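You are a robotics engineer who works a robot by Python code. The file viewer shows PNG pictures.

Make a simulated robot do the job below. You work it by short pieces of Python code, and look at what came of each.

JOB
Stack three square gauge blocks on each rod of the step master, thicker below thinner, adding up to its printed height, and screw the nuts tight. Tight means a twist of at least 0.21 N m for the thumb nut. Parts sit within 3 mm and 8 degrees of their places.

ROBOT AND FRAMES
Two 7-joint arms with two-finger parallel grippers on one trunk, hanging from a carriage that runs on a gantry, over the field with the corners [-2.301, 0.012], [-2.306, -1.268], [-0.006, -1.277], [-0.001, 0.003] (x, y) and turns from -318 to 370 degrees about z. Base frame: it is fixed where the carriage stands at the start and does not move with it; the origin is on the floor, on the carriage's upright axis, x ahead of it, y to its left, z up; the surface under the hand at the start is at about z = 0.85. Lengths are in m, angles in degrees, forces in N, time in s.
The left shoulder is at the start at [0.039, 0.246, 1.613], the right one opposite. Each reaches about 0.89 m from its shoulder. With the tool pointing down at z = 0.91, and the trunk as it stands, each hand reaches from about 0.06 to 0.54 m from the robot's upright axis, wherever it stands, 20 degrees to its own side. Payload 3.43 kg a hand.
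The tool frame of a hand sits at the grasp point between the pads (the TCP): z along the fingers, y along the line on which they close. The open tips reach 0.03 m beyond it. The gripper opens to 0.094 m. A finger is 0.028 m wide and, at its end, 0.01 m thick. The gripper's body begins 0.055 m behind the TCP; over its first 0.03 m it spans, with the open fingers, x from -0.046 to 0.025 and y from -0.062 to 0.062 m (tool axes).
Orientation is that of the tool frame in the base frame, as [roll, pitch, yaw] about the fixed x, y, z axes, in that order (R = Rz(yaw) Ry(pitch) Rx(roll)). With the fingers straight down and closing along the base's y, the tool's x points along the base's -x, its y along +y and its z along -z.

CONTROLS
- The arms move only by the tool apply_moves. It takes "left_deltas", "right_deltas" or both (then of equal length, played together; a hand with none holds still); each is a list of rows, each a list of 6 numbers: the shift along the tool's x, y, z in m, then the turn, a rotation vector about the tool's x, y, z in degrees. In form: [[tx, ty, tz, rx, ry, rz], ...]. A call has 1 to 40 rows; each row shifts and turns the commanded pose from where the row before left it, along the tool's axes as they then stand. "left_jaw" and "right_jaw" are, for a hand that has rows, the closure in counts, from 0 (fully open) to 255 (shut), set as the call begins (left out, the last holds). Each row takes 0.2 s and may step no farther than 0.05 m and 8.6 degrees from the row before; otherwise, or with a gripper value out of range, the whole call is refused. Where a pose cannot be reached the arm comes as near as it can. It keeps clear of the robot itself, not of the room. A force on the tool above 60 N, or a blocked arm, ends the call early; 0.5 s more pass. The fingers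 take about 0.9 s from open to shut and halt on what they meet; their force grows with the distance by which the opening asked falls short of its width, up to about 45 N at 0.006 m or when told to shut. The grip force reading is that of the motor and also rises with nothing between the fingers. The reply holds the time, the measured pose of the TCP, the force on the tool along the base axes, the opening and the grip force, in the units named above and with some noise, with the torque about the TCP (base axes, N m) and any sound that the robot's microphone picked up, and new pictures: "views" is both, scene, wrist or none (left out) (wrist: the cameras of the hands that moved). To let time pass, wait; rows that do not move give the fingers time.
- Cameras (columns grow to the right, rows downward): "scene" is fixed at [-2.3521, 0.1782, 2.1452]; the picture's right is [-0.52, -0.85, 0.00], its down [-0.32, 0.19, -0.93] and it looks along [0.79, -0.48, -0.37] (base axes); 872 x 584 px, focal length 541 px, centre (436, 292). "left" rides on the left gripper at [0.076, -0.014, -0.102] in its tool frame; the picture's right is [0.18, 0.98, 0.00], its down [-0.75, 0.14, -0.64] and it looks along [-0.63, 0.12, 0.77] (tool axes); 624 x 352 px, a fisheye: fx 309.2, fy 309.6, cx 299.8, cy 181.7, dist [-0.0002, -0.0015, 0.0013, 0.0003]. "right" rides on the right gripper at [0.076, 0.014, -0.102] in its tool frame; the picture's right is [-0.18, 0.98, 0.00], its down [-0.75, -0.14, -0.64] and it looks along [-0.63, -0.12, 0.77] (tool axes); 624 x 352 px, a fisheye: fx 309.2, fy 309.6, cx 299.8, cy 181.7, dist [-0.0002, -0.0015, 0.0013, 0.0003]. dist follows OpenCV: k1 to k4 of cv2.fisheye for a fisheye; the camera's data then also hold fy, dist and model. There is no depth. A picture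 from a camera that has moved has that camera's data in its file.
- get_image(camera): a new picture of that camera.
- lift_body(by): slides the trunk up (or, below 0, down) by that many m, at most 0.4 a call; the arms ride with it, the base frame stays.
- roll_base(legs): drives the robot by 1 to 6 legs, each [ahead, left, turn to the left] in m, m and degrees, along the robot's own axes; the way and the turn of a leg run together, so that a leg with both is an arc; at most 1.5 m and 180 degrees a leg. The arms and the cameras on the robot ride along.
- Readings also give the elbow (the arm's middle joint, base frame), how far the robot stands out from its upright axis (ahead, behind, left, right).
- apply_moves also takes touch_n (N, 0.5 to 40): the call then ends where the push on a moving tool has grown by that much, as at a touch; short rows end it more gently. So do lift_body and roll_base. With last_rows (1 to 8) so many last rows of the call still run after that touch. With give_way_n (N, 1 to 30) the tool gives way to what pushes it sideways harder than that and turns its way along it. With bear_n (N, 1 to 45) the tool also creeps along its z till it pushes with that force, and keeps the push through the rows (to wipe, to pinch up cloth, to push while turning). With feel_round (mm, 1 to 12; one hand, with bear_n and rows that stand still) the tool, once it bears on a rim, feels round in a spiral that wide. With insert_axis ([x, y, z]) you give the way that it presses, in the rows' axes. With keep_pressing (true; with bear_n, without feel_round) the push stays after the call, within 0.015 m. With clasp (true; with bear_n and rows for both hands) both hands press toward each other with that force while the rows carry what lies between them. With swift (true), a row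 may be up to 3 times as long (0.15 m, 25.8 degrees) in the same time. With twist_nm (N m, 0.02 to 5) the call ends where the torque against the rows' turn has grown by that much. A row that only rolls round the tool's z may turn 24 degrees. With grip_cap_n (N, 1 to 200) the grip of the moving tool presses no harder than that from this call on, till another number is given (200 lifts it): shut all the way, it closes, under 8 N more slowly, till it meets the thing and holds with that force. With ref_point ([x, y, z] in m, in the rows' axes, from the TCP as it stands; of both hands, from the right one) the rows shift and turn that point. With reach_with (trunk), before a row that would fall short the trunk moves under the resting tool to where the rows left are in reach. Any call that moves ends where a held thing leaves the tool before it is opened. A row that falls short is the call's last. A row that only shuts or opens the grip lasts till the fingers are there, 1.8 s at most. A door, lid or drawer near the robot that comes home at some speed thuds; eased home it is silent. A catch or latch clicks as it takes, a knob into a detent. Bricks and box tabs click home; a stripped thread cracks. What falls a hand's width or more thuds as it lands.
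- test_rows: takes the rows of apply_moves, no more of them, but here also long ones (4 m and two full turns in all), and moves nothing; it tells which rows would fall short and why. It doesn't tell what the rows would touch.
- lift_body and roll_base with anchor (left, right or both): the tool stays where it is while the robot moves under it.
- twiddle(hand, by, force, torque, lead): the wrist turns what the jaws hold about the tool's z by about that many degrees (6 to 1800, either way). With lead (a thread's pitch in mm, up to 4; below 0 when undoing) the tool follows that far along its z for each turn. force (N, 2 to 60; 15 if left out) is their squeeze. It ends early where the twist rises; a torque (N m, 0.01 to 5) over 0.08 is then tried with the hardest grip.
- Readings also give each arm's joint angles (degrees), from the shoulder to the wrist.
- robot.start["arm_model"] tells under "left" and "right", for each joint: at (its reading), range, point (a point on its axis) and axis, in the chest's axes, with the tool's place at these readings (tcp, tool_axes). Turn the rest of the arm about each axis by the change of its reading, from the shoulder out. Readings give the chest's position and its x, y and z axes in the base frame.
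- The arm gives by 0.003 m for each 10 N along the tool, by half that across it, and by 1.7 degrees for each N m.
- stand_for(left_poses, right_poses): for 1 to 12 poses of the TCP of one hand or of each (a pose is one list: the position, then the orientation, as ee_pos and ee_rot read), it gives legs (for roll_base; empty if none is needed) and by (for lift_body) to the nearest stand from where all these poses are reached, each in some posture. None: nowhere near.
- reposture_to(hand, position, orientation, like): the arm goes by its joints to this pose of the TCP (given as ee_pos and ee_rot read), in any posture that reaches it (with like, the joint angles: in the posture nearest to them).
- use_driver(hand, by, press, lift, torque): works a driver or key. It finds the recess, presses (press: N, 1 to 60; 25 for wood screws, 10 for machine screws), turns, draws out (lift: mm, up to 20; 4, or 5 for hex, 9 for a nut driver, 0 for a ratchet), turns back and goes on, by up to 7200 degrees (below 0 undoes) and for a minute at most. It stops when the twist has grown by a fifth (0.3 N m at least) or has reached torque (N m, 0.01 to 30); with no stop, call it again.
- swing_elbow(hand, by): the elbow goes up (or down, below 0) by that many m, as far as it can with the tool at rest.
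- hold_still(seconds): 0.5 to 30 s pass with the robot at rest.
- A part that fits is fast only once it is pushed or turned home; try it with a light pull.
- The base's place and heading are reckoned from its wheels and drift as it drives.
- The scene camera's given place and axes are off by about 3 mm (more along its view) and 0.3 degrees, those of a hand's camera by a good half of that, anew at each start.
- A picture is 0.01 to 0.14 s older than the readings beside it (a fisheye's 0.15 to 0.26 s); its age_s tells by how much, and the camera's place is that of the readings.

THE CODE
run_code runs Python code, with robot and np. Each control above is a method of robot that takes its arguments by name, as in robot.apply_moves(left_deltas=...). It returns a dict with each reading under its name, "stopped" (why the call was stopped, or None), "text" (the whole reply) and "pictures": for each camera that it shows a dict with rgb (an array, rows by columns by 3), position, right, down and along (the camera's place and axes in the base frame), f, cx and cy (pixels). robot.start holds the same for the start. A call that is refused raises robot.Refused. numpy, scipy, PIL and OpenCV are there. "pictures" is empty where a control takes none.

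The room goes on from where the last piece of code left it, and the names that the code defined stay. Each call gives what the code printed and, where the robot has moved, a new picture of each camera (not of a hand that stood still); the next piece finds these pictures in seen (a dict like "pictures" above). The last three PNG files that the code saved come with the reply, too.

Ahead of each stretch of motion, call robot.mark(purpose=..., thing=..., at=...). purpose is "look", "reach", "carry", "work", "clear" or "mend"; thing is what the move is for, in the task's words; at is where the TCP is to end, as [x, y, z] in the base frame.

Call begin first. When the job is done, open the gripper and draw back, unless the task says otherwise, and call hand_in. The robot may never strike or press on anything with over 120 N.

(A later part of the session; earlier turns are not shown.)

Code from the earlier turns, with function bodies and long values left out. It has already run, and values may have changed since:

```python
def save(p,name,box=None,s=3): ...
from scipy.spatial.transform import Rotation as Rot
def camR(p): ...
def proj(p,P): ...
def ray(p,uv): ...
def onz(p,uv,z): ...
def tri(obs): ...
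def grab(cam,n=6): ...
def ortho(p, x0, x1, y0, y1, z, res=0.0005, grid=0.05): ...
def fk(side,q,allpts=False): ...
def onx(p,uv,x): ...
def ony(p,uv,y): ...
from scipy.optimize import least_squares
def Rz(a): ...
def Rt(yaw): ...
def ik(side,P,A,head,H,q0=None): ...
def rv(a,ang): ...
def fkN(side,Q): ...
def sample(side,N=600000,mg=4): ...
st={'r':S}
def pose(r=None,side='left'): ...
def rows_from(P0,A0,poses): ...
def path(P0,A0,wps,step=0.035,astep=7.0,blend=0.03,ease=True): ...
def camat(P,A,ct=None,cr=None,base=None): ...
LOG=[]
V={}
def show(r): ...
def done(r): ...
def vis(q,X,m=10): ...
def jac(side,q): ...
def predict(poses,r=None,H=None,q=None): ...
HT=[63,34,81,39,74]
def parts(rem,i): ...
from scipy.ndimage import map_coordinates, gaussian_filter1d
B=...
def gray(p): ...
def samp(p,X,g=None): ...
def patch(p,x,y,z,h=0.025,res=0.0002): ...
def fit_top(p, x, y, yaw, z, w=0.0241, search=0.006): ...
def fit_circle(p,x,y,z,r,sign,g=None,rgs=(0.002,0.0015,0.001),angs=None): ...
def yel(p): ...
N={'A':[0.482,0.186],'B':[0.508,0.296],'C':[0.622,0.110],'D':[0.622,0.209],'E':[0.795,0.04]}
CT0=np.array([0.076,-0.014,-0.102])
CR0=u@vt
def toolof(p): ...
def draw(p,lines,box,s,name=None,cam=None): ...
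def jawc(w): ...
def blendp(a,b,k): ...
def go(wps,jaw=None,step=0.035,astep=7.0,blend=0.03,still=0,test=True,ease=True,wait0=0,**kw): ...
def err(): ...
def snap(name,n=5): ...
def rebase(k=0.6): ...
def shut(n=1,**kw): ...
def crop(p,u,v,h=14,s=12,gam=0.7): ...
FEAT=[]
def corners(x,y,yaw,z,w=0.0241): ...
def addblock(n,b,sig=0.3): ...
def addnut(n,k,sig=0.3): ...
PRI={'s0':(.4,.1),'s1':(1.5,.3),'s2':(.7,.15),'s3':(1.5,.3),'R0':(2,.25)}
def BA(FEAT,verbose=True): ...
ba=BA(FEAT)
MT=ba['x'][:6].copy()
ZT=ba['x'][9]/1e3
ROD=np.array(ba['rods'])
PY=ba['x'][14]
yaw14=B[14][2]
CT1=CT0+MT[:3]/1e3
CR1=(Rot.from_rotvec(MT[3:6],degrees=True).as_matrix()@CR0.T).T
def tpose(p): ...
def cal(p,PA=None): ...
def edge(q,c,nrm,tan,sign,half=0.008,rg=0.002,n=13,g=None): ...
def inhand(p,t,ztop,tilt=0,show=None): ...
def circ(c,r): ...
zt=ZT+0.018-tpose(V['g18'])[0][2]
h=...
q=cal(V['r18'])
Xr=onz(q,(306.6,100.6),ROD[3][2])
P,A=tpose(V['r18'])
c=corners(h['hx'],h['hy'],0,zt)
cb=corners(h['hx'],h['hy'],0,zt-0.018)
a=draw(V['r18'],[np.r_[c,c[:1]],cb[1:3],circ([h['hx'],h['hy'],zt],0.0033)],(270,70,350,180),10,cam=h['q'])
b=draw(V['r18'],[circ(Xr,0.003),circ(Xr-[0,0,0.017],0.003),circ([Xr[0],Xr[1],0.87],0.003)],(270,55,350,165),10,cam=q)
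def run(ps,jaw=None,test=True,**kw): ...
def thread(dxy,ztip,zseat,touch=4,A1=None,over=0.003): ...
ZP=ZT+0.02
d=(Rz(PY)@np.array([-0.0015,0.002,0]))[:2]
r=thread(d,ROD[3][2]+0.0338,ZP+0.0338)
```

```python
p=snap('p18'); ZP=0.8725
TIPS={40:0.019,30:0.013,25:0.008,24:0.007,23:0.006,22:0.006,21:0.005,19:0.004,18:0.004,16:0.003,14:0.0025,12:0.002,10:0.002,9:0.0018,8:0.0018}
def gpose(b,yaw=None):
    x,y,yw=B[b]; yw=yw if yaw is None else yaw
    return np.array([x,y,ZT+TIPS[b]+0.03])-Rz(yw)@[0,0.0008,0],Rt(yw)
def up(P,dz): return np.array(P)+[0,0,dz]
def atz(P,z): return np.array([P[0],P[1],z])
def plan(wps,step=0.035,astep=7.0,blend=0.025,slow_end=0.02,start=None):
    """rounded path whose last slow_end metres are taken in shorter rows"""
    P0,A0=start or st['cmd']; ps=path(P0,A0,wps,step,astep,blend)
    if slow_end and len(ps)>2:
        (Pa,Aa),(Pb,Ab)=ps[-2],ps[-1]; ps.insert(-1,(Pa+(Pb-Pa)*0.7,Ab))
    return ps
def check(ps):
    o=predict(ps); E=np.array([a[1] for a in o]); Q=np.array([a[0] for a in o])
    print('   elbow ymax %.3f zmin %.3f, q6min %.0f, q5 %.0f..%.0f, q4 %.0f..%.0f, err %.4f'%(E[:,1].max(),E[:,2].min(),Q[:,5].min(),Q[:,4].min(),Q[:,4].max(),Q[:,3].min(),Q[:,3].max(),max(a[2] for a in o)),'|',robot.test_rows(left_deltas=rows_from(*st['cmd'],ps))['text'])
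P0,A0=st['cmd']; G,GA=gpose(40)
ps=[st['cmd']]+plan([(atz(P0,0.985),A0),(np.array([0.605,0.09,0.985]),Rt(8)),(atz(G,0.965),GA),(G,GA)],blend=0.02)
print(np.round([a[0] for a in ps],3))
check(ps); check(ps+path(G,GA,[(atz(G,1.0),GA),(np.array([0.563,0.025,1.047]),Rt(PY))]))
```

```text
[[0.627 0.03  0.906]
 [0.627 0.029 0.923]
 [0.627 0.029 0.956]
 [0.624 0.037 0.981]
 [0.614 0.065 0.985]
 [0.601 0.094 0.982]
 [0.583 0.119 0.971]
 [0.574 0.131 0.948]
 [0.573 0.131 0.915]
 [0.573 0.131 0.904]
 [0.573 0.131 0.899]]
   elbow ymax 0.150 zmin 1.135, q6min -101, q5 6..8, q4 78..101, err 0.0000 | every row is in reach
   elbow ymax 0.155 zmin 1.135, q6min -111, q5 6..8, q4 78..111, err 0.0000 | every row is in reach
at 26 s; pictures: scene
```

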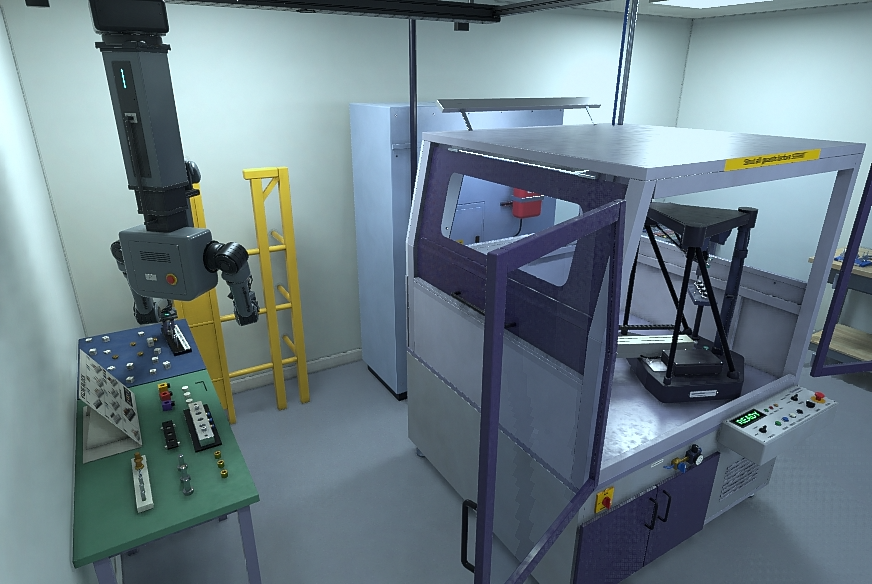

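```python
def release(name,w=0.046):
    robot.mark(purpose='clear',thing=name,at=[float(v) for v in st['cmd'][0]])
    return done(robot.apply_moves(left_deltas=[[0]*6],left_jaw=jawc(w)))
def fl(P): return [round(float(v),4) for v in P]
release('18 mm gauge block')
robot.mark(purpose='reach',thing='40 mm gauge block',at=fl(G))
r=run(ps[1:]); err()
p=snap('a40',3); f=fit_top(cal(p),*B[40],ZT+0.04); print(f, tpose(p)[0])
```

```text
t 26.5 stop None pos [0.627, 0.0296, 0.9065] rot [-179.9, -0.2, -176.6] F [-0.5, -0.3, 0.9] T [0.01, 0.03, -0.01] w 0.0461 gf 0.1
   q [7.8, 3.9, 29.2, 78.7, 5.7, -87.5, 13.6] elbow [0.2782, 0.1195, 1.1432] chest [-0.0018, 0.0007, 1.4751]
    {'left_mean force': [-0.15, 0.15, 0.14], "left joints allow a turn about the tool's z of": [300.0, -300.0]}
t 29.0 stop None pos [0.5732, 0.1313, 0.897] rot [179.8, 0.3, -166.7] F [0.3, 0.5, -0.7] T [0.0, -0.01, -0.01] w 0.0461 gf 0.1
   q [-2.5, -2.4, 41.4, 91.3, 7.9, -87.5, 9.2] elbow [0.211, 0.1424, 1.1342] chest [-0.0019, 0.0007, 1.4751]
    {"left joints allow a turn about the tool's z of": [310.0, -300.0]}
   read-cmd [-0.1  0.1 -1.8] [ 0.26 -0.25 -0.02] cam-cmd [-1.2 -0.5 -0.1] [ 0.32 -0.33 -0.05]
{'x': np.float64(0.5725106185612865), 'y': np.float64(0.13097396039439027), 'yaw': np.float64(12.734264552935832), 'w': np.float64(0.023822132343344325), 'hx': np.float64(0.5727944308894175), 'hy': np.float64(0.1311080824178419), 'hr': np.float64(0.003927351905262964), 'sc': 0.5702954530715942, 'z': np.float64(0.889825238858948), 'rms': 0.10412001307206087} [0.5726689  0.13101584 0.89783916]
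at 29 s; pictures: scene, left
```

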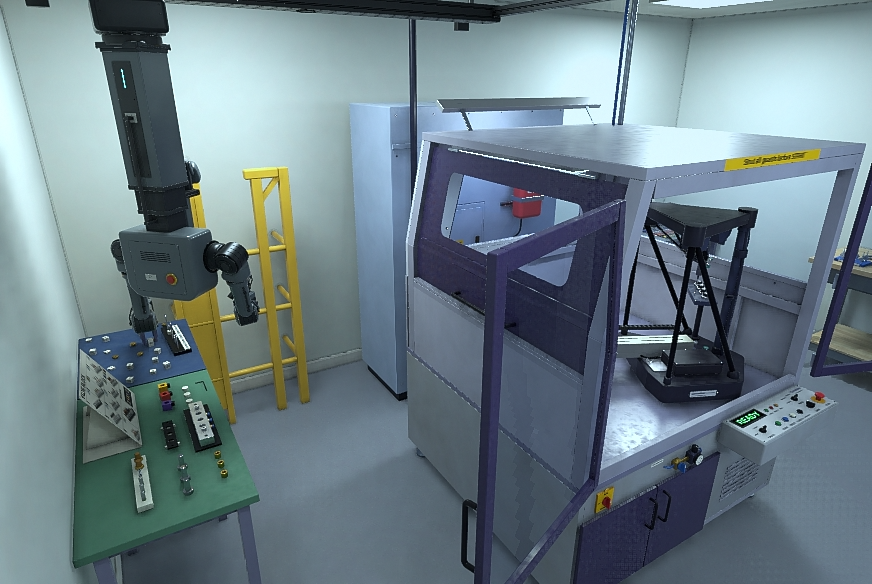

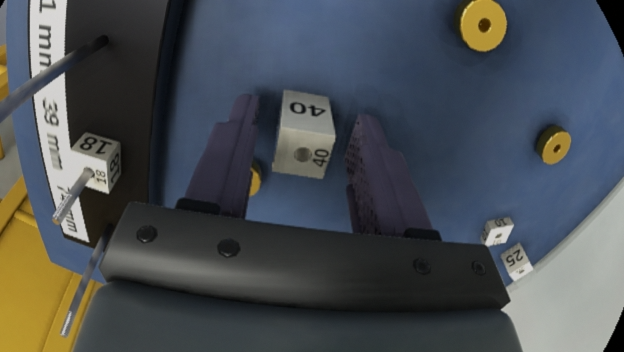

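```python
def Ry(a): return Rot.from_euler('y',a,degrees=True).as_matrix()
HOLD={}
def grip(b,t=None):
    r=shut(1); p=snap('g%s'%b,4); P,A=tpose(p); t=b if t is None else t
    yv=A[:,1]; yaw=np.degrees(np.arctan2(-yv[0],yv[1])); z=Rz(-yaw)@A[:,2]; tilt=np.degrees(np.arctan2(-z[0],-z[2]))
    zc=0.6*P[2]+0.4*st['cmd'][0][2]
    HOLD.clear(); HOLD.update(b=b,t=t,tilt=tilt,ztop=ZT+t/1e3-zc,zbot=ZT-zc,yaw=yaw); print('   hold',{k:(round(float(v),4) if not isinstance(v,str) else v) for k,v in HOLD.items()})
    assert 0.021<r['left_grip_width']<0.030
    return p
def hoverpose(i,yaw=None,gap=0.029,ahead=0.003,bx=0.0):
    yaw=PY if yaw is None else yaw
    P=ROD[i]+Rz(yaw)@[ahead-bx,-0.0008,0]+[0,0,gap-HOLD['zbot']]
    return P,Rz(yaw)@Ry(HOLD['tilt'])@Rt(0)
def lookrod(name,i,uv=None):
    p=snap(name); q=cal(p); P,A=tpose(p); h=inhand(p,HOLD['t'],HOLD['ztop'],HOLD['tilt']); HOLD['h']=h
    u=proj(q,ROD[i]); print('   expect tip at',np.round(u,1))
    zt=HOLD['ztop']; c=corners(h['hx'],h['hy'],0,zt); cb=corners(h['hx'],h['hy'],0,HOLD['zbot'])
    a=draw(p,[np.r_[c,c[:1]],cb[1:3],circ([h['hx'],h['hy'],zt],0.0038)],(270,70,350,190),7,cam=h['q'])
    b=crop(p,u[0],u[1],14,30,0.7); save(np.hstack([a,b]),'a.png',s=1); return p
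p=grip(40); h=inhand(p,40,HOLD['ztop'],HOLD['tilt'])
HP,HA=hoverpose(2,bx=h['fb']); P0,A0=st['cmd']
robot.mark(purpose='carry',thing='40 mm gauge block to the 81 mm rod',at=fl(atz(ROD[2],ZP-HOLD['zbot'])))
ps=plan([(atz(P0,0.95),A0),(np.array([0.567,0.085,HP[2]-0.003]),HA),(HP,HA)]); ps+=[ps[-1]]*2; check(ps)
r=run(ps); err(); p=lookrod('r40',2)
```

```text
t 29.9 stop None pos [0.5734, 0.1316, 0.8969] rot [179.7, 0.3, -166.7] F [-0.3, -0.3, 0.0] T [0.03, -0.02, 0.02] w 0.0236 gf 45.0
   q [-2.5, -2.3, 41.4, 91.2, 7.9, -87.5, 9.2] elbow [0.2134, 0.1433, 1.1337] chest [-0.0018, 0.0007, 1.4751]
    {'left_mean force': [0.1, -0.09, -0.21], "left joints allow a turn about the tool's z of": [310.0, -300.0]}
   hold {'b': 40.0, 't': 40.0, 'tilt': -0.3506, 'ztop': -0.0084, 'zbot': -0.0484, 'yaw': 13.2899}
   hole 1.17 0.19 r 3.45 | x by front-bottom 1.07, front-top 1.32, back-top 0.62
   elbow ymax 0.154 zmin 1.135, q6min -111, q5 6..8, q4 93..112, err 0.0000 | every row is in reach
t 32.6 stop None pos [0.5618, 0.0254, 1.0452] rot [179.9, 0.8, -176.5] F [0.6, -0.1, -2.1] T [-0.04, 0.03, 0.02] w 0.0236 gf 44.6
   q [2.4, -4.5, 33.2, 111.1, -15.4, -110.7, 30.1] elbow [0.2239, 0.1082, 1.1359] chest [-0.0019, 0.0007, 1.4752]
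    {'left_mean force': [-0.43, 0.19, -1.27], "left joints allow a turn about the tool's z of": [0.0, -170.0]}
   read-cmd [-0.5  0.3  0.1] [ 0.13 -0.44 -0.07] cam-cmd [-0.2  0.5 -0.3] [ 0.15 -0.51 -0.  ]
   hole 1.17 0.83 r 3.66 | x by front-bottom 0.97, front-top 1.27, back-top 0.72
   expect tip at [303.   87.2]
at 33 s; pictures: scene, left, a.png
```

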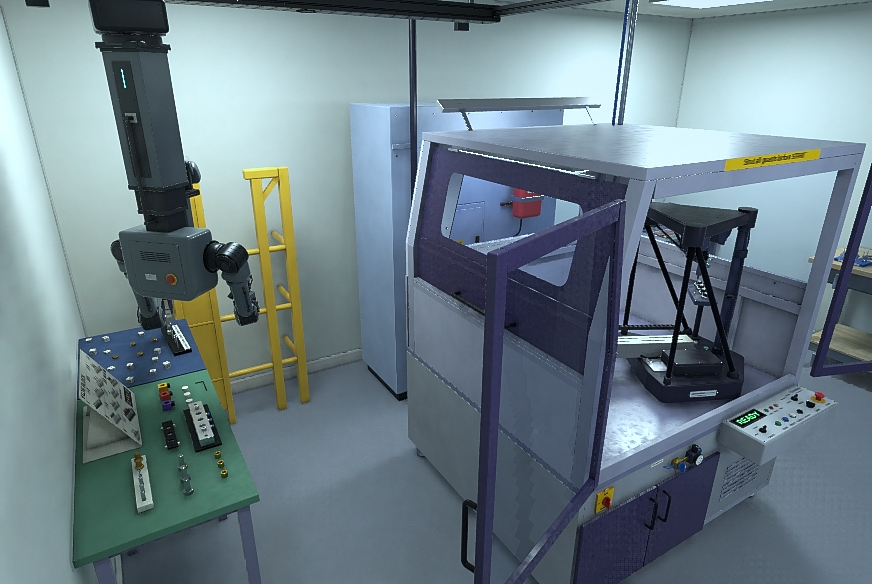

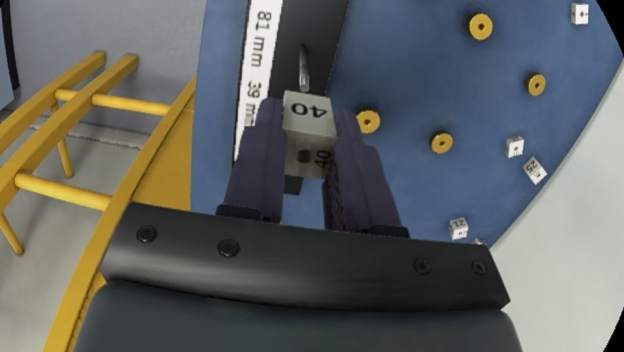

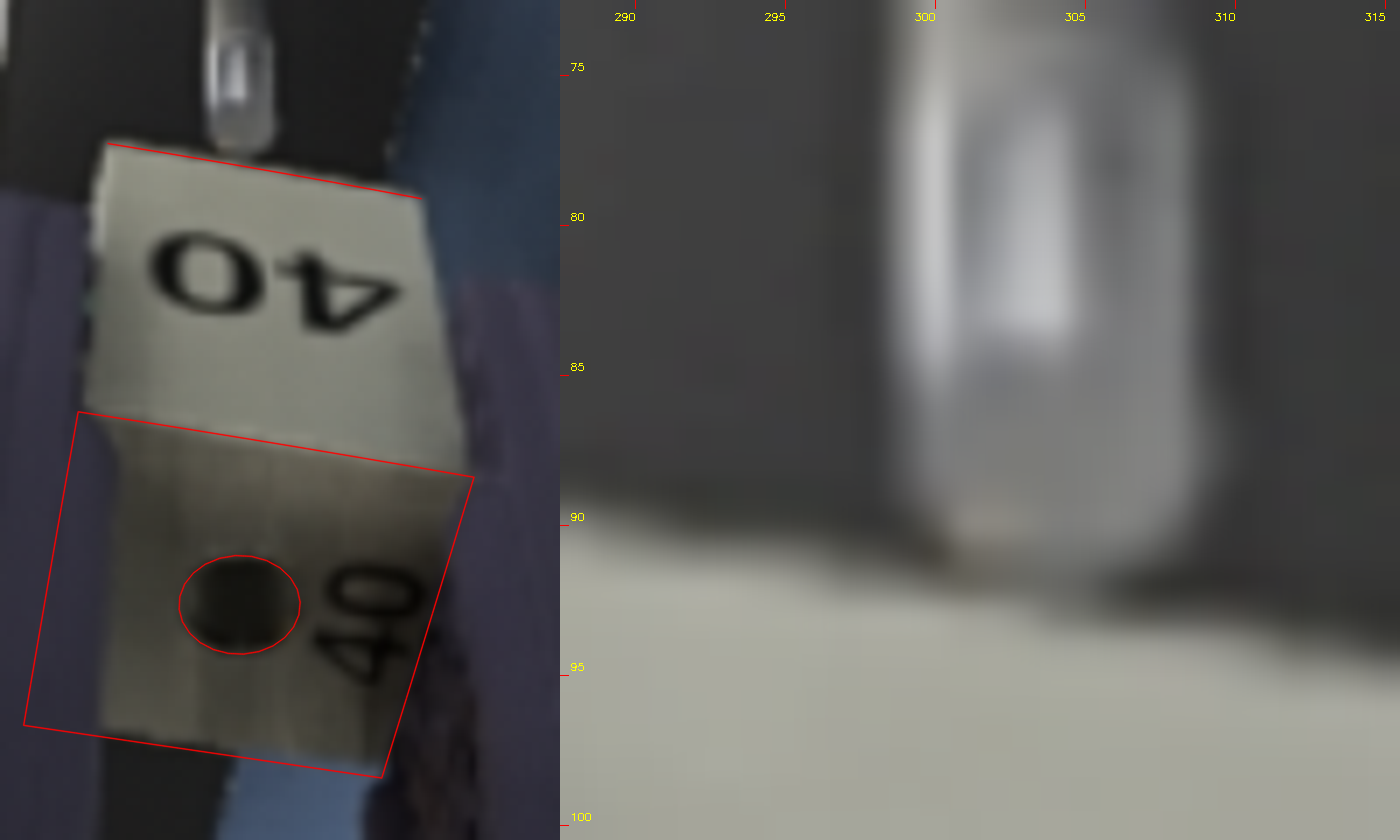

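```python
c=st['cmd']; st['cmd']=(c[0]+[-0.0006,0.0004,0],Rot.from_rotvec([0.11,-0.19,0],degrees=True).as_matrix()@c[1])
def run(ps,jaw=None,test=True,**kw):
    rows=rows_from(*st['cmd'],ps)
    if test:
        t=robot.test_rows(left_deltas=rows)
        if 'every row is in reach' not in t['text']: print(t['text']); raise RuntimeError('reach')
    if jaw is not None: kw['left_jaw']=int(jaw)
    r=robot.apply_moves(left_deltas=rows,**kw); done(r)
    if r['stopped']:
        P=pose(r)[0]; pts=[st['cmd']]+list(ps); best=None
        for a,b in zip(pts[:-1],pts[1:]):
            d=np.array(b[0])-a[0]; k=np.clip((P-a[0])@d/max(d@d,1e-12),0,1); e=np.linalg.norm(a[0]+k*d-P)
            if best is None or e<best[0]: best=(e,blendp((np.array(a[0]),a[1]),(np.array(b[0]),b[1]),k))
        st['cmd']=best[1]
    else: st['cmd']=(np.array(ps[-1][0]),ps[-1][1])
    return r
def show(r):
    print('t',r.get('t'),'STOP' if r['stopped'] else '',(r['stopped'] or '')[:95],'pos',r['left_ee_pos'],'rot',r['left_ee_rot'],'F',r['left_wrist_force'],'T',r['left_torque'],'w',r['left_grip_width'],'gf',r['left_finger_force'])
    print('   q',r['left_joint angles'],'elbow',r['left_elbow'],'H',r['chest position'][2])
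    known=('stopped','text','t','pictures','chest position','chest axes','stands out','robot x, y, heading','trunk travel left (down, up)')
    ex={k:v for k,v in r.items() if k not in known and not k.startswith(('right_','stopped in','left joints allow')) and k not in('left_ee_pos','left_ee_rot','left_wrist_force','left_torque','left_grip_width','left_finger_force','left_joint angles','left_elbow')}
    if ex: print('   ',ex)
STK=[0,0,0,18,0]
def place(p,i,uv,bx,by=0.0008,yaw=None,k=0.8,touch=4):
    yaw=PY if yaw is None else yaw
    P,A=tpose(p); Xr=onz(cal(p),uv,ROD[i][2]); print('   rod seen at',np.round(Xr,4),'diff',np.round((Xr-ROD[i])*1e3,1))
    Aw=Rz(yaw)@Ry(HOLD['tilt'])@Rt(0); dv=Rot.from_matrix(Aw@A.T).as_rotvec(degrees=True); print('   turn needed',np.round(dv,2))
    if np.linalg.norm(dv[:2])<0.3: dv=dv*[0,0,1]
    dR=Rot.from_rotvec(dv*k,degrees=True).as_matrix(); A2=dR@A
    off=A2@(Ry(HOLD['tilt'])@Rt(0)).T@np.array([bx,by,HOLD['zbot']]); d=(Xr-off-P)[:2]; print('   shift',np.round(d*1e3,2))
    return thread(d,ROD[i][2]-HOLD['zbot'],ZP+STK[i]/1e3-HOLD['zbot'],touch,dR@st['cmd'][1])
r=place(p,2,(303.8,87.7),0.00105)
```

```text
rod seen at [0.5605 0.0264 0.9677] diff [0.2 0.6 0. ]
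   turn needed [-0.14  0.47  0.04]
   shift [-2.54  0.  ]
t 39.3 STOP stopped in row 16 (left hand): the force on the tool changed by as much as was asked; the comma pos [0.56, 0.0251, 0.9198] rot [-179.9, 0.1, -176.4] F [-0.5, 0.2, 1.1] T [0.02, -0.01, 0.01] w 0.0236 gf 44.9
   q [-2.0, -1.5, 29.9, 93.7, -13.9, -91.2, 32.8] elbow [0.2189, 0.1365, 1.1391] H 1.4752
   height over seat -1.1 mm, over tip contact -96.3 mm
at 39 s; pictures: scene, left
```

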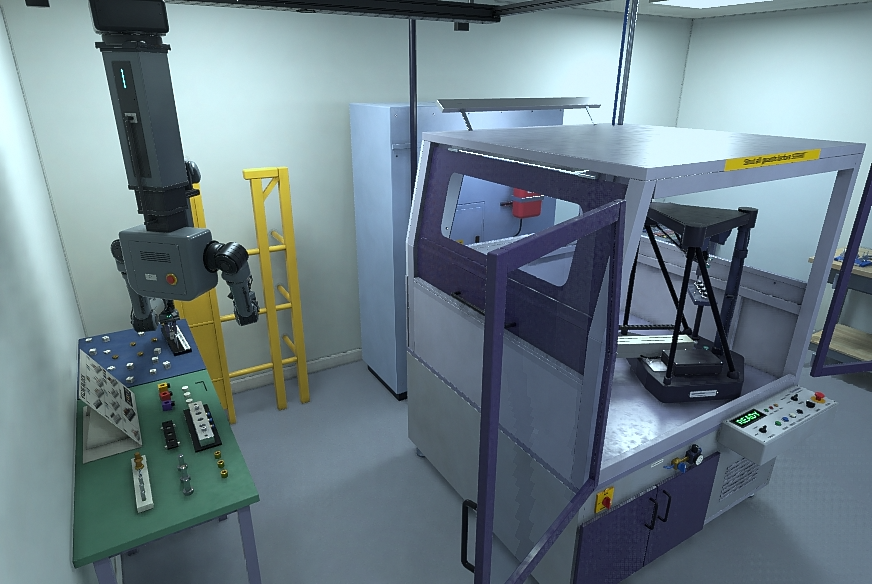

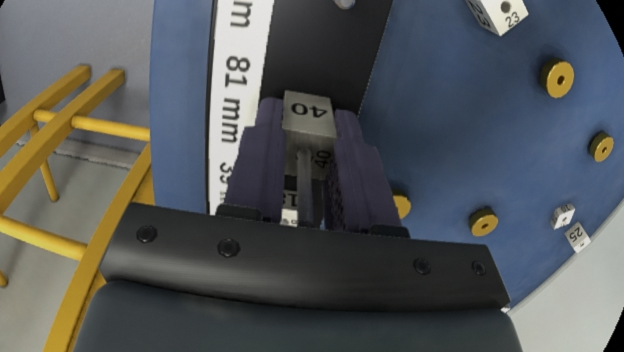

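```python
STK[2]=40; PLACED={18,40}; NUTON={}
def cloud(skip=()):
    out=[]
    def box(name,x,y,yaw,z0,z1,w=0.0241):
        g=np.linspace(-w/2,w/2,5); pts=np.array([(a,b,z) for a in g for b in g for z in np.linspace(z0,z1,max(2,int((z1-z0)/0.006)+1))]); out.append((name,pts@Rz(yaw).T+[x,y,0]))
    for b,(x,y,yw) in B.items():
        if b not in PLACED and b not in skip: box('b%d'%b,x,y,yw,ZT,ZT+b/1e3)
    for k,(x,y) in N.items():
        if k not in skip and k not in NUTON: out.append(('nut'+k,np.concatenate([circ([x,y,z],0.014) for z in(ZT,ZT+0.007,ZT+0.014)])))
    for i in range(5):
        if 'r%d'%i in skip: continue
        out.append(('rod%d'%i,np.concatenate([circ(atz(ROD[i],z),0.003)[::4] for z in np.linspace(ZP,ROD[i][2],16)])))
        if STK[i]: box('stack%d'%i,ROD[i][0],ROD[i][1],PY,ZP,ZP+STK[i]/1e3)
        if i in NUTON.values(): out.append(('nut%d'%i,np.concatenate([circ(atz(ROD[i],z),0.014) for z in(ROD[i][2],ROD[i][2]-0.014)])))
    pts=np.array([(a,b,ZP) for a in np.arange(-0.182,0.183,0.007) for b in np.linspace(-0.056,0.03,13)]); out.append(('plate',pts@Rz(PY).T+atz(ROD[2],0)))
    out.append(('wall',np.array([(a,0.452,z) for a in np.arange(0.1,0.95,0.008) for z in np.arange(0.85,1.2,0.008)])))
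    out.append(('sign',np.array([(a,0.24+0.17*k,0.85+0.27*k) for a in np.arange(0.0,0.151,0.01) for k in np.linspace(0,1,30)])))
    return out
def clear(ps,w,held=None,skip=(),n=4):
    h=w/2; bx={'body':([-0.046,-0.064,-0.2],[0.03,0.064,-0.055]),'cam':([0.03,-0.04,-0.14],[0.10,0.02,-0.08])}
    for s in(1,-1):
        for nm,t,z0,z1 in(('tip',0.010,0.005,0.03),('fing',0.018,-0.04,0.005),('car',0.025,-0.055,-0.04)):
            a,b=sorted([s*h,s*(h+t)]); bx[nm+str(s)]=([-0.014,a,z0],[0.014,b,z1])
    if held: bx['held']=([-0.015,-0.013,-held['ztop']],[0.015,0.013,-held['zbot']])
    pts=[st['cmd']]+list(ps); dense=[blendp((np.array(a[0]),a[1]),(np.array(b[0]),b[1]),k) for a,b in zip(pts[:-1],pts[1:]) for k in(0.33,0.66,1)]
    res=[]
    for name,X in cloud(skip):
        best=(9,'',0)
        for j,(P,A) in enumerate(dense):
            Y=(X-P)@A
            for nm,(lo,hi) in bx.items():
                d=np.linalg.norm(np.maximum(0,np.maximum(lo-Y,Y-hi)),axis=1).min()
                if d<best[0]: best=(d,nm,j//3)
        res.append((round(best[0]*1e3,1),name,best[1],best[2]))
    res.sort(); print('   clearance',[(float(a),b,c,d) for a,b,c,d in res[:n]]); return res[0][0]
P0,A0=st['cmd']; G,GA=gpose(30)
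ps=plan([(atz(P0,1.018),A0),(np.array([0.40,0.08,1.0]),Rt(12)),(atz(G,0.965),GA),(G,GA)],step=0.04,blend=0.025)
check(ps); clear(ps,0.046); print(predict(ps)[-1])
```

```text
elbow ymax 0.321 zmin 1.135, q6min -106, q5 -17..-10, q4 97..134, err 0.0000 | every row is in reach
   clearance [(10.1, 'b30', 'tip1', 12), (10.7, 'stack2', 'tip1', 0), (13.6, 'rod2', 'body', 0), (16.5, 'b16', 'tip1', 13)]
(array([-49.48236307,   1.37921618,   3.26755705, 120.18386267,
       -10.16176333, -70.49271443,  74.91856281]), array([0.04133655, 0.32100567, 1.23150311]), np.float64(1.5700924586837752e-16))
at 39 s; pictures: scene
```

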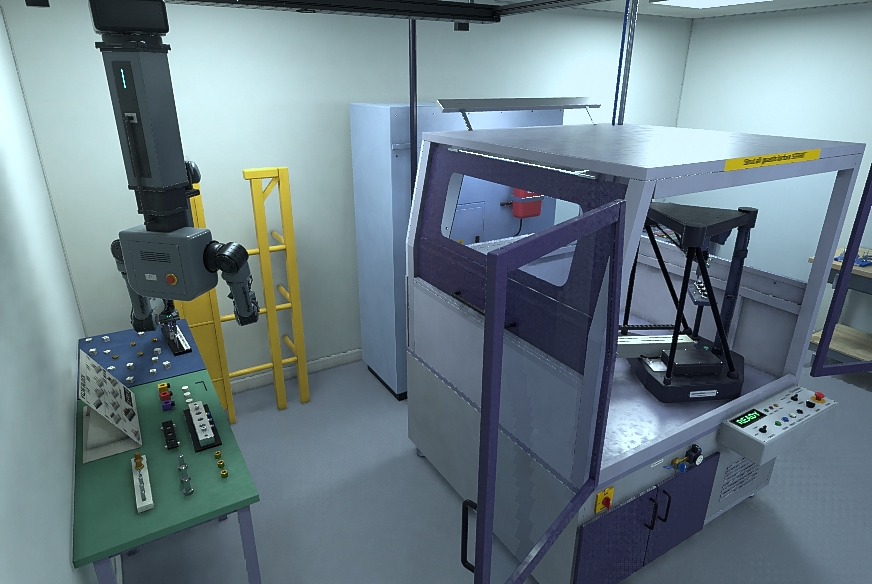

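```python
def replay(i,j,n=12):
    a,b=LOG[i],LOG[j]; Pa,Aa=pose(a); Pb,Ab=pose(b); dz=b['chest position'][2]-a['chest position'][2]
    o=predict([blendp((Pa,Aa),(Pb-[0,0,dz],Ab),k) for k in np.linspace(0,1,n)],a)[-1]
    print(i,j,np.round(o[0],1),b['left_joint angles'],np.round(o[1]+[0,0,dz],3),b['left_elbow'])
for i in range(1,len(LOG)-1):
    if np.linalg.norm(pose(LOG[i])[0]-pose(LOG[i+1])[0])>0.05 or i==1: replay(i,i+1)
B[8]=[0.218,0.326,-7]
for H in(1.475,1.55,1.62):
  for b,yw in((16,None),(19,None),(8,None),(22,None),(9,None)):
    G2,GA2=gpose(b,yw); o=predict(path(P0,A0,[(np.array([0.45,0.12,0.97]),A0),(atz(G2,0.935),GA2),(G2,GA2)]),H=H)
    print(H,b,'ymax %.3f'%max(a[1][1] for a in o),np.round(o[-1][0]),np.round(o[-1][1],3),round(max(a[2] for a in o),4))
```

```text
1 2 [-32.9  14.5 -16.9 131.9  21.5 -97.   30.7] [-33.1, 14.4, -16.6, 132.0, 21.1, -97.1, 30.8] [0.147 0.308 1.182] [0.1449, 0.308, 1.1804]
2 3 [  -2.5    7.7   16.   107.2   25.4 -108.7    7.2] [-1.3, 3.1, 22.0, 107.8, 10.2, -108.1, 15.6] [0.252 0.172 1.14 ] [0.2378, 0.1475, 1.134]
3 4 [ 17.7  25.6  55.4  56.7  16.4 -87.6  14.6] [17.4, 25.4, 55.2, 57.5, 16.8, -88.2, 14.4] [0.396 0.189 1.2  ] [0.3939, 0.1887, 1.1988]
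5 6 [  6.9  15.4  64.9  70.5  -6.9 -86.9 -15.7] [6.9, 15.4, 65.0, 70.8, -6.7, -87.2, -15.9] [0.321 0.192 1.16 ] [0.3218, 0.191, 1.1589]
8 9 [   7.3    5.4   26.9   91.5    8.7 -100.8   12.8] [7.3, 5.0, 27.8, 91.9, 6.0, -100.9, 14.6] [0.283 0.128 1.145] [0.2843, 0.1247, 1.1429]
9 10 [  7.9   4.   29.3  78.4   5.5 -87.4  13.7] [7.8, 3.9, 29.2, 78.7, 5.7, -87.6, 13.6] [0.28  0.121 1.145] [0.2782, 0.1195, 1.1432]
11 12 [ -2.4  -2.1  41.7  90.5   5.9 -87.1  11. ] [-2.5, -2.4, 41.4, 91.3, 7.9, -87.5, 9.2] [0.214 0.145 1.135] [0.211, 0.1424, 1.1342]
13 14 [  -1.7    2.8   23.   111.1    8.1 -110.2   18.3] [2.4, -4.5, 33.2, 111.1, -15.4, -110.7, 30.1] [0.235 0.152 1.137] [0.2239, 0.1082, 1.1359]
14 15 [ -1.7  -1.3  30.1  93.  -15.1 -90.8  33.9] [-2.0, -1.5, 29.9, 93.7, -13.9, -91.2, 32.8] [0.219 0.139 1.135] [0.2189, 0.1365, 1.1391]
1.475 16 ymax 0.263 [-54. -16.  18. 120. -13. -63.  24.] [-0.034  0.263  1.259] 0.0506
1.475 19 ymax 0.173 [  45.  -17.  146.  117.   32.  -68. -160.] [ 0.294 -0.065  1.224] 0.2052
1.475 8 ymax 0.149 [  34.   -2.  144.  109.   59.  -70. -167.] [0.323 0.03  1.179] 0.1394
1.475 22 ymax 0.146 [-16. -22.  72. 112. -35. -78. -12.] [0.076 0.131 1.159] 0.1208
1.475 9 ymax 0.146 [ -2. -21.  87. 104.  -6. -83.  -4.] [0.129 0.087 1.148] 0.0339
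1.55 16 ymax 0.269 [-48. -11.  16. 104.  -8. -55.  24.] [1.000e-03 2.670e-01 1.304e+00] 0.0
1.55 19 ymax 0.250 [-51. -19.  35. 102. -24. -47.  -2.] [-0.031  0.25   1.324] 0.0027
1.55 8 ymax 0.243 [-47. -20.  52.  95. -37. -44.  16.] [-0.022  0.243  1.313] 0.0211
1.55 22 ymax 0.201 [-28. -15.  52.  96. -31. -63.   5.] [0.055 0.201 1.248] 0.0
1.55 9 ymax 0.168 [-11. -15.  78.  88. -22. -70.  20.] [0.121 0.146 1.219] 0.0
1.62 16 ymax 0.275 [-41.  -6.  13.  87.  -6. -46.  26.] [0.043 0.266 1.344] 0.0
1.62 19 ymax 0.309 [-48.  -4.  21.  85. -16. -37.   8.] [0.029 0.301 1.372] 0.0
1.62 8 ymax 0.267 [-44. -11.  43.  78. -27. -35.  15.] [0.018 0.267 1.36 ] 0.0
1.62 22 ymax 0.262 [-31.  -1.  36.  79. -26. -49.  17.] [0.101 0.262 1.316] 0.0
1.62 9 ymax 0.209 [-18.  -5.  64.  69. -24. -55.  34.] [0.139 0.209 1.292] 0.0
at 39 s; pictures: none, as the robot has not moved
```

```python
P0,A0=st['cmd']; G,GA=gpose(30)
ps=plan([(atz(P0,1.018),A0),(np.array([0.47,0.10,0.985]),Rt(9)),(atz(G,0.95),GA),(G,GA)],step=0.04,blend=0.025)
check(ps); assert clear(ps,0.046)>8
release('40 mm gauge block')
robot.mark(purpose='reach',thing='30 mm gauge block',at=fl(G))
r=run(ps); err()
def centred(b,tol=0.004):
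    p=snap('a%d'%b,3); P,A=tpose(p); f=fit_top(cal(p),*B[b],ZT+b/1e3); d=A.T@(np.array([f['x'],f['y'],P[2]])-P); print('   block off',np.round(d[:2]*1e3,1),'yaw',round(f['yaw'],1),'w',round(f['w']*1e3,1))
    assert np.linalg.norm(d[:2])<tol
centred(30)
p=grip(30); h=inhand(p,30,HOLD['ztop'],HOLD['tilt'])
HP,HA=hoverpose(4,bx=h['fb']); P0,A0=st['cmd']
ps=plan([(atz(P0,0.955),A0),(np.array([0.50,0.10,1.0]),Rt(10)),(np.array([0.66,0.075,HP[2]]),HA),(HP,HA)],step=0.04); ps+=[ps[-1]]*2; check(ps); assert clear(ps,0.024,HOLD,skip=(30,))>8
robot.mark(purpose='carry',thing='30 mm gauge block to the 74 mm rod',at=fl(atz(ROD[4],ZP-HOLD['zbot'])))
r=run(ps); err(); p=lookrod('r30',4)
```

```text
elbow ymax 0.312 zmin 1.135, q6min -105, q5 -15..-7, q4 97..130, err 0.0000 | left hand would fall short: row 11, 12, 13, 14 (row 11: the arm would meet the robot's body; short by 0.015 m and 1.0 degrees; another posture of the arm reaches the last pose; with reach_with the robot looks for a place from which the rows are in reach)
   clearance [(10.1, 'b30', 'tip1', 12), (10.7, 'stack2', 'tip1', 0), (11.5, 'rod2', 'tip-1', 3), (16.5, 'b16', 'tip1', 13)]
t 40.1   pos [0.56, 0.0252, 0.9197] rot [-179.9, 0.1, -176.4] F [-0.2, 0.9, -0.1] T [-0.02, -0.03, -0.01] w 0.046 gf 0.1
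   q [-2.0, -1.5, 29.9, 93.7, -13.9, -91.2, 32.8] elbow [0.2179, 0.1381, 1.1354] H 1.4752
    {'left_mean force': [-0.12, 0.11, 0.42]}
left hand would fall short: row 11, 12, 13, 14 (row 11: the arm would meet the robot's body; short by 0.015 m and 1.0 degrees; another posture of the arm reaches the last pose; with reach_with the robot looks for a place from which the rows are in reach)
Traceback (most recent call last):
  File "code34", line 7, in <module>
    r=run(ps); err()
  File "code31", line 7, in run
    if 'every row is in reach' not in t['text']: print(t['text']); raise RuntimeError('reach')
                                                                   ^^^^^^^^^^^^^^^^^^^^^^^^^^^
RuntimeError: reach
at 40 s; pictures: scene, left
```

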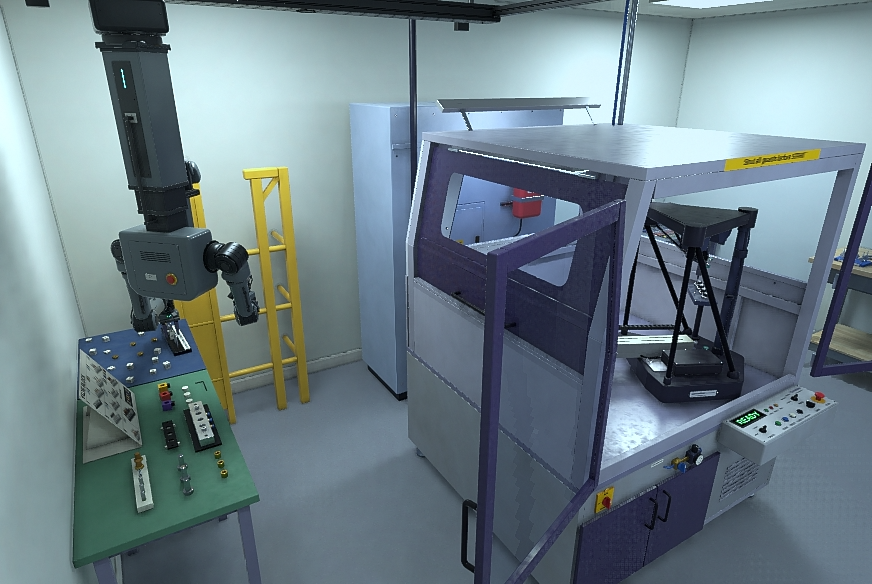

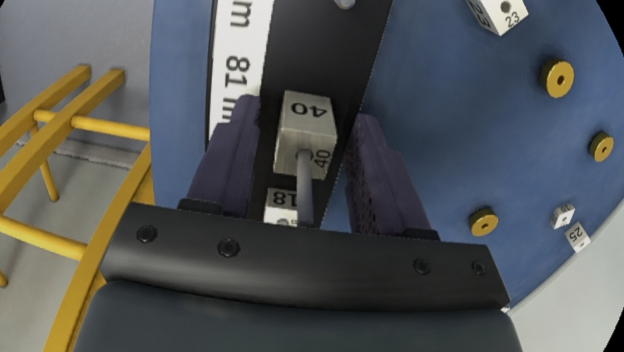

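```python
def tst(wps,dH=0):
    ps=[(np.array(P)-[0,0,dH],A) for P,A in wps]
    t=robot.test_rows(left_deltas=rows_from(*st['cmd'],ps))['text']
    return 'ok' if 'every row is in reach' in t else t[28:130]
P0,A0=st['cmd']
for dH in(0.06,0.09,0.12):
    print('dH',dH,'rod5 bottom',tst([(atz(P0,1.02),A0),(atz(ROD[4],1.03),A0),(atz(ROD[4],0.912),A0)],dH))
    for b,yw in((30,None),(16,None),(19,None),(19,60),(8,None),(8,83),(22,None),(24,None),(9,None),(10,None),(25,71.6)):
        G,GA=gpose(b,yw); print('  ',b,yw,tst([(atz(P0,1.02),A0),(atz(P0,1.02)+[-0.03,0.06,0],A0),(atz(G,0.96),GA),(G,GA)],dH))
```

```text
dH 0.06 rod5 bottom ok
   30 None row 3, 4 (row 3: the arm would meet the robot's body; short by 0.109 m and 7.0 degrees; another postur
   16 None row 3, 4 (row 3: the arm would meet the robot's body; short by 0.154 m and 7.0 degrees; another postur
   19 None row 3, 4 (row 3: the arm would meet the robot's body; short by 0.218 m and 21.0 degrees; another postu
   19 60 row 3, 4 (row 3: the arm would meet the robot's body; short by 0.208 m and 33.0 degrees; another postu
   8 None row 3, 4 (row 3: the arm would meet the robot's body; short by 0.259 m and 7.0 degrees; another postur
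   8 83 row 3, 4 (row 3: the arm would meet the robot's body; short by 0.246 m and 49.0 degrees; another postu
   22 None row 3, 4 (row 3: the arm would meet the robot's body; short by 0.112 m and 10.0 degrees; another postu
   24 None row 3, 4 (row 3: the arm would meet the robot's body; short by 0.068 m and 4.0 degrees; another postur
   9 None row 3 (row 3: the arm would meet the robot's body; short by 0.09 m and 10.0 degrees; another posture o
   10 None ok
   25 71.6 ok
dH 0.09 rod5 bottom ok
   30 None ok
   16 None ok
   19 None ok
   19 60 ok
   8 None ok
   8 83 ok
   22 None ok
   24 None ok
   9 None ok
   10 None ok
   25 71.6 ok
dH 0.12 rod5 bottom row 3 (row 3: the arm is stretched; short by 0.003 m and 0.0 degrees; the last pose is in reach with t
   30 None ok
   16 None ok
   19 None ok
   19 60 ok
   8 None ok
   8 83 ok
   22 None ok
   24 None ok
   9 None ok
   10 None ok
   25 71.6 row 4 (row 4: the arm is stretched; short by 0.003 m and 0.0 degrees; the last pose is in reach with t
at 40 s; pictures: scene
```

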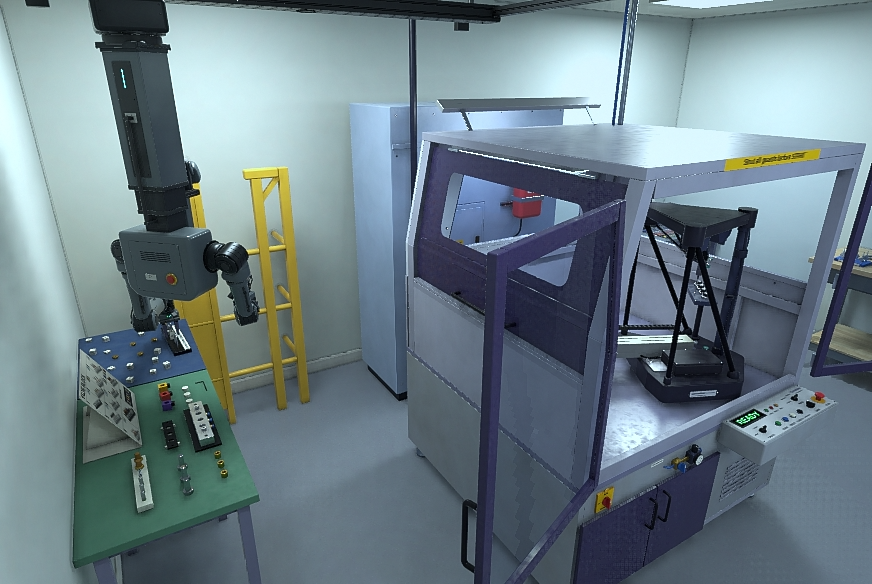

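```python
def lift(by,**kw):
    h0=st['r']['chest position'][2]; r=done(robot.lift_body(by=by,**kw))
    if not kw.get('anchor'): st['cmd']=(st['cmd'][0]+[0,0,r['chest position'][2]-h0],st['cmd'][1])
    return r
def check(ps,ymax=0.36):
    o=predict(ps); E=np.array([a[1] for a in o]); Q=np.array([a[0] for a in o]); t=robot.test_rows(left_deltas=rows_from(*st['cmd'],ps))['text']
    print('   elbow ymax %.3f zmin %.3f, q2min %.0f q6min %.0f, q5 %.0f..%.0f, q4 %.0f..%.0f, err %.4f'%(E[:,1].max(),E[:,2].min(),Q[:,1].min(),Q[:,5].min(),Q[:,4].min(),Q[:,4].max(),Q[:,3].min(),Q[:,3].max(),max(a[2] for a in o)),'|',t)
    return 'every row is in reach' in t and E[:,1].max()<ymax
def centred(b,tol=0.004):
    p=snap('a%d'%b,3); P,A=tpose(p); f=fit_top(cal(p),*B[b],ZT+b/1e3); d=A.T@(np.array([f['x'],f['y'],P[2]])-P); print('   block off',np.round(d[:2]*1e3,1),'yaw',round(f['yaw'],1),'w',round(f['w']*1e3,1))
    assert np.linalg.norm(d[:2])<tol
robot.mark(purpose='clear',thing='40 mm gauge block',at=fl(up(st['cmd'][0],0.09)))
lift(0.09); err()
P0,A0=st['cmd']; G,GA=gpose(30)
ps=plan([(np.array([0.47,0.085,1.0]),Rt(9)),(atz(G,0.96),GA),(G,GA)],step=0.04,blend=0.025)
assert check(ps) and clear(ps,0.046)>8
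robot.mark(purpose='reach',thing='30 mm gauge block',at=fl(G))
r=run(ps); err(); centred(30)
p=grip(30); h=inhand(p,30,HOLD['ztop'],HOLD['tilt'])
HP,HA=hoverpose(4,bx=h['fb']); P0,A0=st['cmd']
ps=plan([(atz(P0,0.955),A0),(np.array([0.50,0.10,1.0]),Rt(10)),(np.array([0.66,0.075,HP[2]]),HA),(HP,HA)],step=0.04); ps+=[ps[-1]]*2; assert check(ps) and clear(ps,0.024,HOLD,skip=(30,))>8
robot.mark(purpose='carry',thing='30 mm gauge block to the 74 mm rod',at=fl(atz(ROD[4],ZP-HOLD['zbot'])))
r=run(ps); err(); p=lookrod('r30',4)
```

```text
t 41.8   pos [0.559, 0.0239, 1.0104] rot [180.0, 0.2, -176.5] F [-0.4, 0.9, 0.0] T [-0.01, -0.02, -0.02] w 0.046 gf 0.0
   q [-2.0, -1.4, 29.6, 93.5, -13.0, -91.1, 32.2] elbow [0.2161, 0.1382, 1.2229] H 1.5633
   read-cmd [-0.1 -1.6  2.5] [-0.01 -0.04 -0.1 ] cam-cmd [-0.6 -0.9  2.1] [ 0.01  0.04 -0.1 ]
   elbow ymax 0.262 zmin 1.223, q2min -14 q6min -91, q5 -13..4, q4 96..116, err 0.0000 | every row is in reach
   clearance [(10.1, 'b30', 'tip1', 10), (12.1, 'rod2', 'tip-1', 1), (16.5, 'b16', 'tip1', 11), (33.1, 'rod0', 'tip-1', 4)]
t 45.0   pos [0.2734, 0.086, 0.8949] rot [179.8, 0.0, -158.8] F [-0.9, -0.5, -1.0] T [0.01, -0.01, -0.01] w 0.046 gf 0.1
   q [-42.3, 3.3, 0.0, 102.5, -4.7, -60.2, 72.6] elbow [0.0712, 0.307, 1.2933] H 1.5637
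   read-cmd [-0.7 -1.6  2.1] [0.19 0.07 0.07] cam-cmd [-1.1 -0.5  3.3] [ 0.36 -0.01 -0.08]
   block off [2.9 1.8] yaw 20.9 w 23.4
t 45.9   pos [0.2735, 0.0859, 0.8949] rot [179.9, 0.0, -158.8] F [0.8, 0.1, -1.2] T [0.0, -0.02, 0.03] w 0.0236 gf 45.2
   q [-42.3, 3.2, 0.1, 102.5, -4.7, -60.1, 72.6] elbow [0.0712, 0.307, 1.2933] H 1.5637
    {'left_mean force': [-0.13, 0.17, 0.06]}
   hold {'b': 30.0, 't': 30.0, 'tilt': -0.0669, 'ztop': -0.0146, 'zbot': -0.0446, 'yaw': 21.1265}
   hole -1.42 -0.20 r 3.25 | x by front-bottom -0.87, front-top -0.82, back-top -1.67
   elbow ymax 0.311 zmin 1.224, q2min -11 q6min -93, q5 -44..-6, q4 65..115, err 0.0000 | every row is in reach
   clearance [(27.7, 'b16', 'tip1', 0), (29.0, 'rod4', 'held', 14), (41.0, 'rod2', 'tip-1', 9), (50.3, 'b24', 'held', 3)]
t 49.4   pos [0.7008, 0.0332, 1.0366] rot [-179.9, 0.1, -176.1] F [1.1, -0.1, -1.5] T [-0.01, -0.01, 0.0] w 0.0236 gf 45.3
   q [18.3, 13.8, 34.3, 66.3, -30.2, -88.8, 42.7] elbow [0.3615, 0.1258, 1.2625] H 1.5637
    {'left_mean force': [0.09, -0.25, -0.87]}
   read-cmd [ 0.9 -0.5  2.2] [-0.1  -0.04  0.32] cam-cmd [-0.9 -0.3  4.6] [ 0.12 -0.11  0.3 ]
   hole -1.15 0.77 r 3.79 | x by front-bottom -0.95, front-top -0.60, back-top -0.90
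   expect tip at [304.9  85.7]
at 49 s; pictures: scene, right, left, a.png
```

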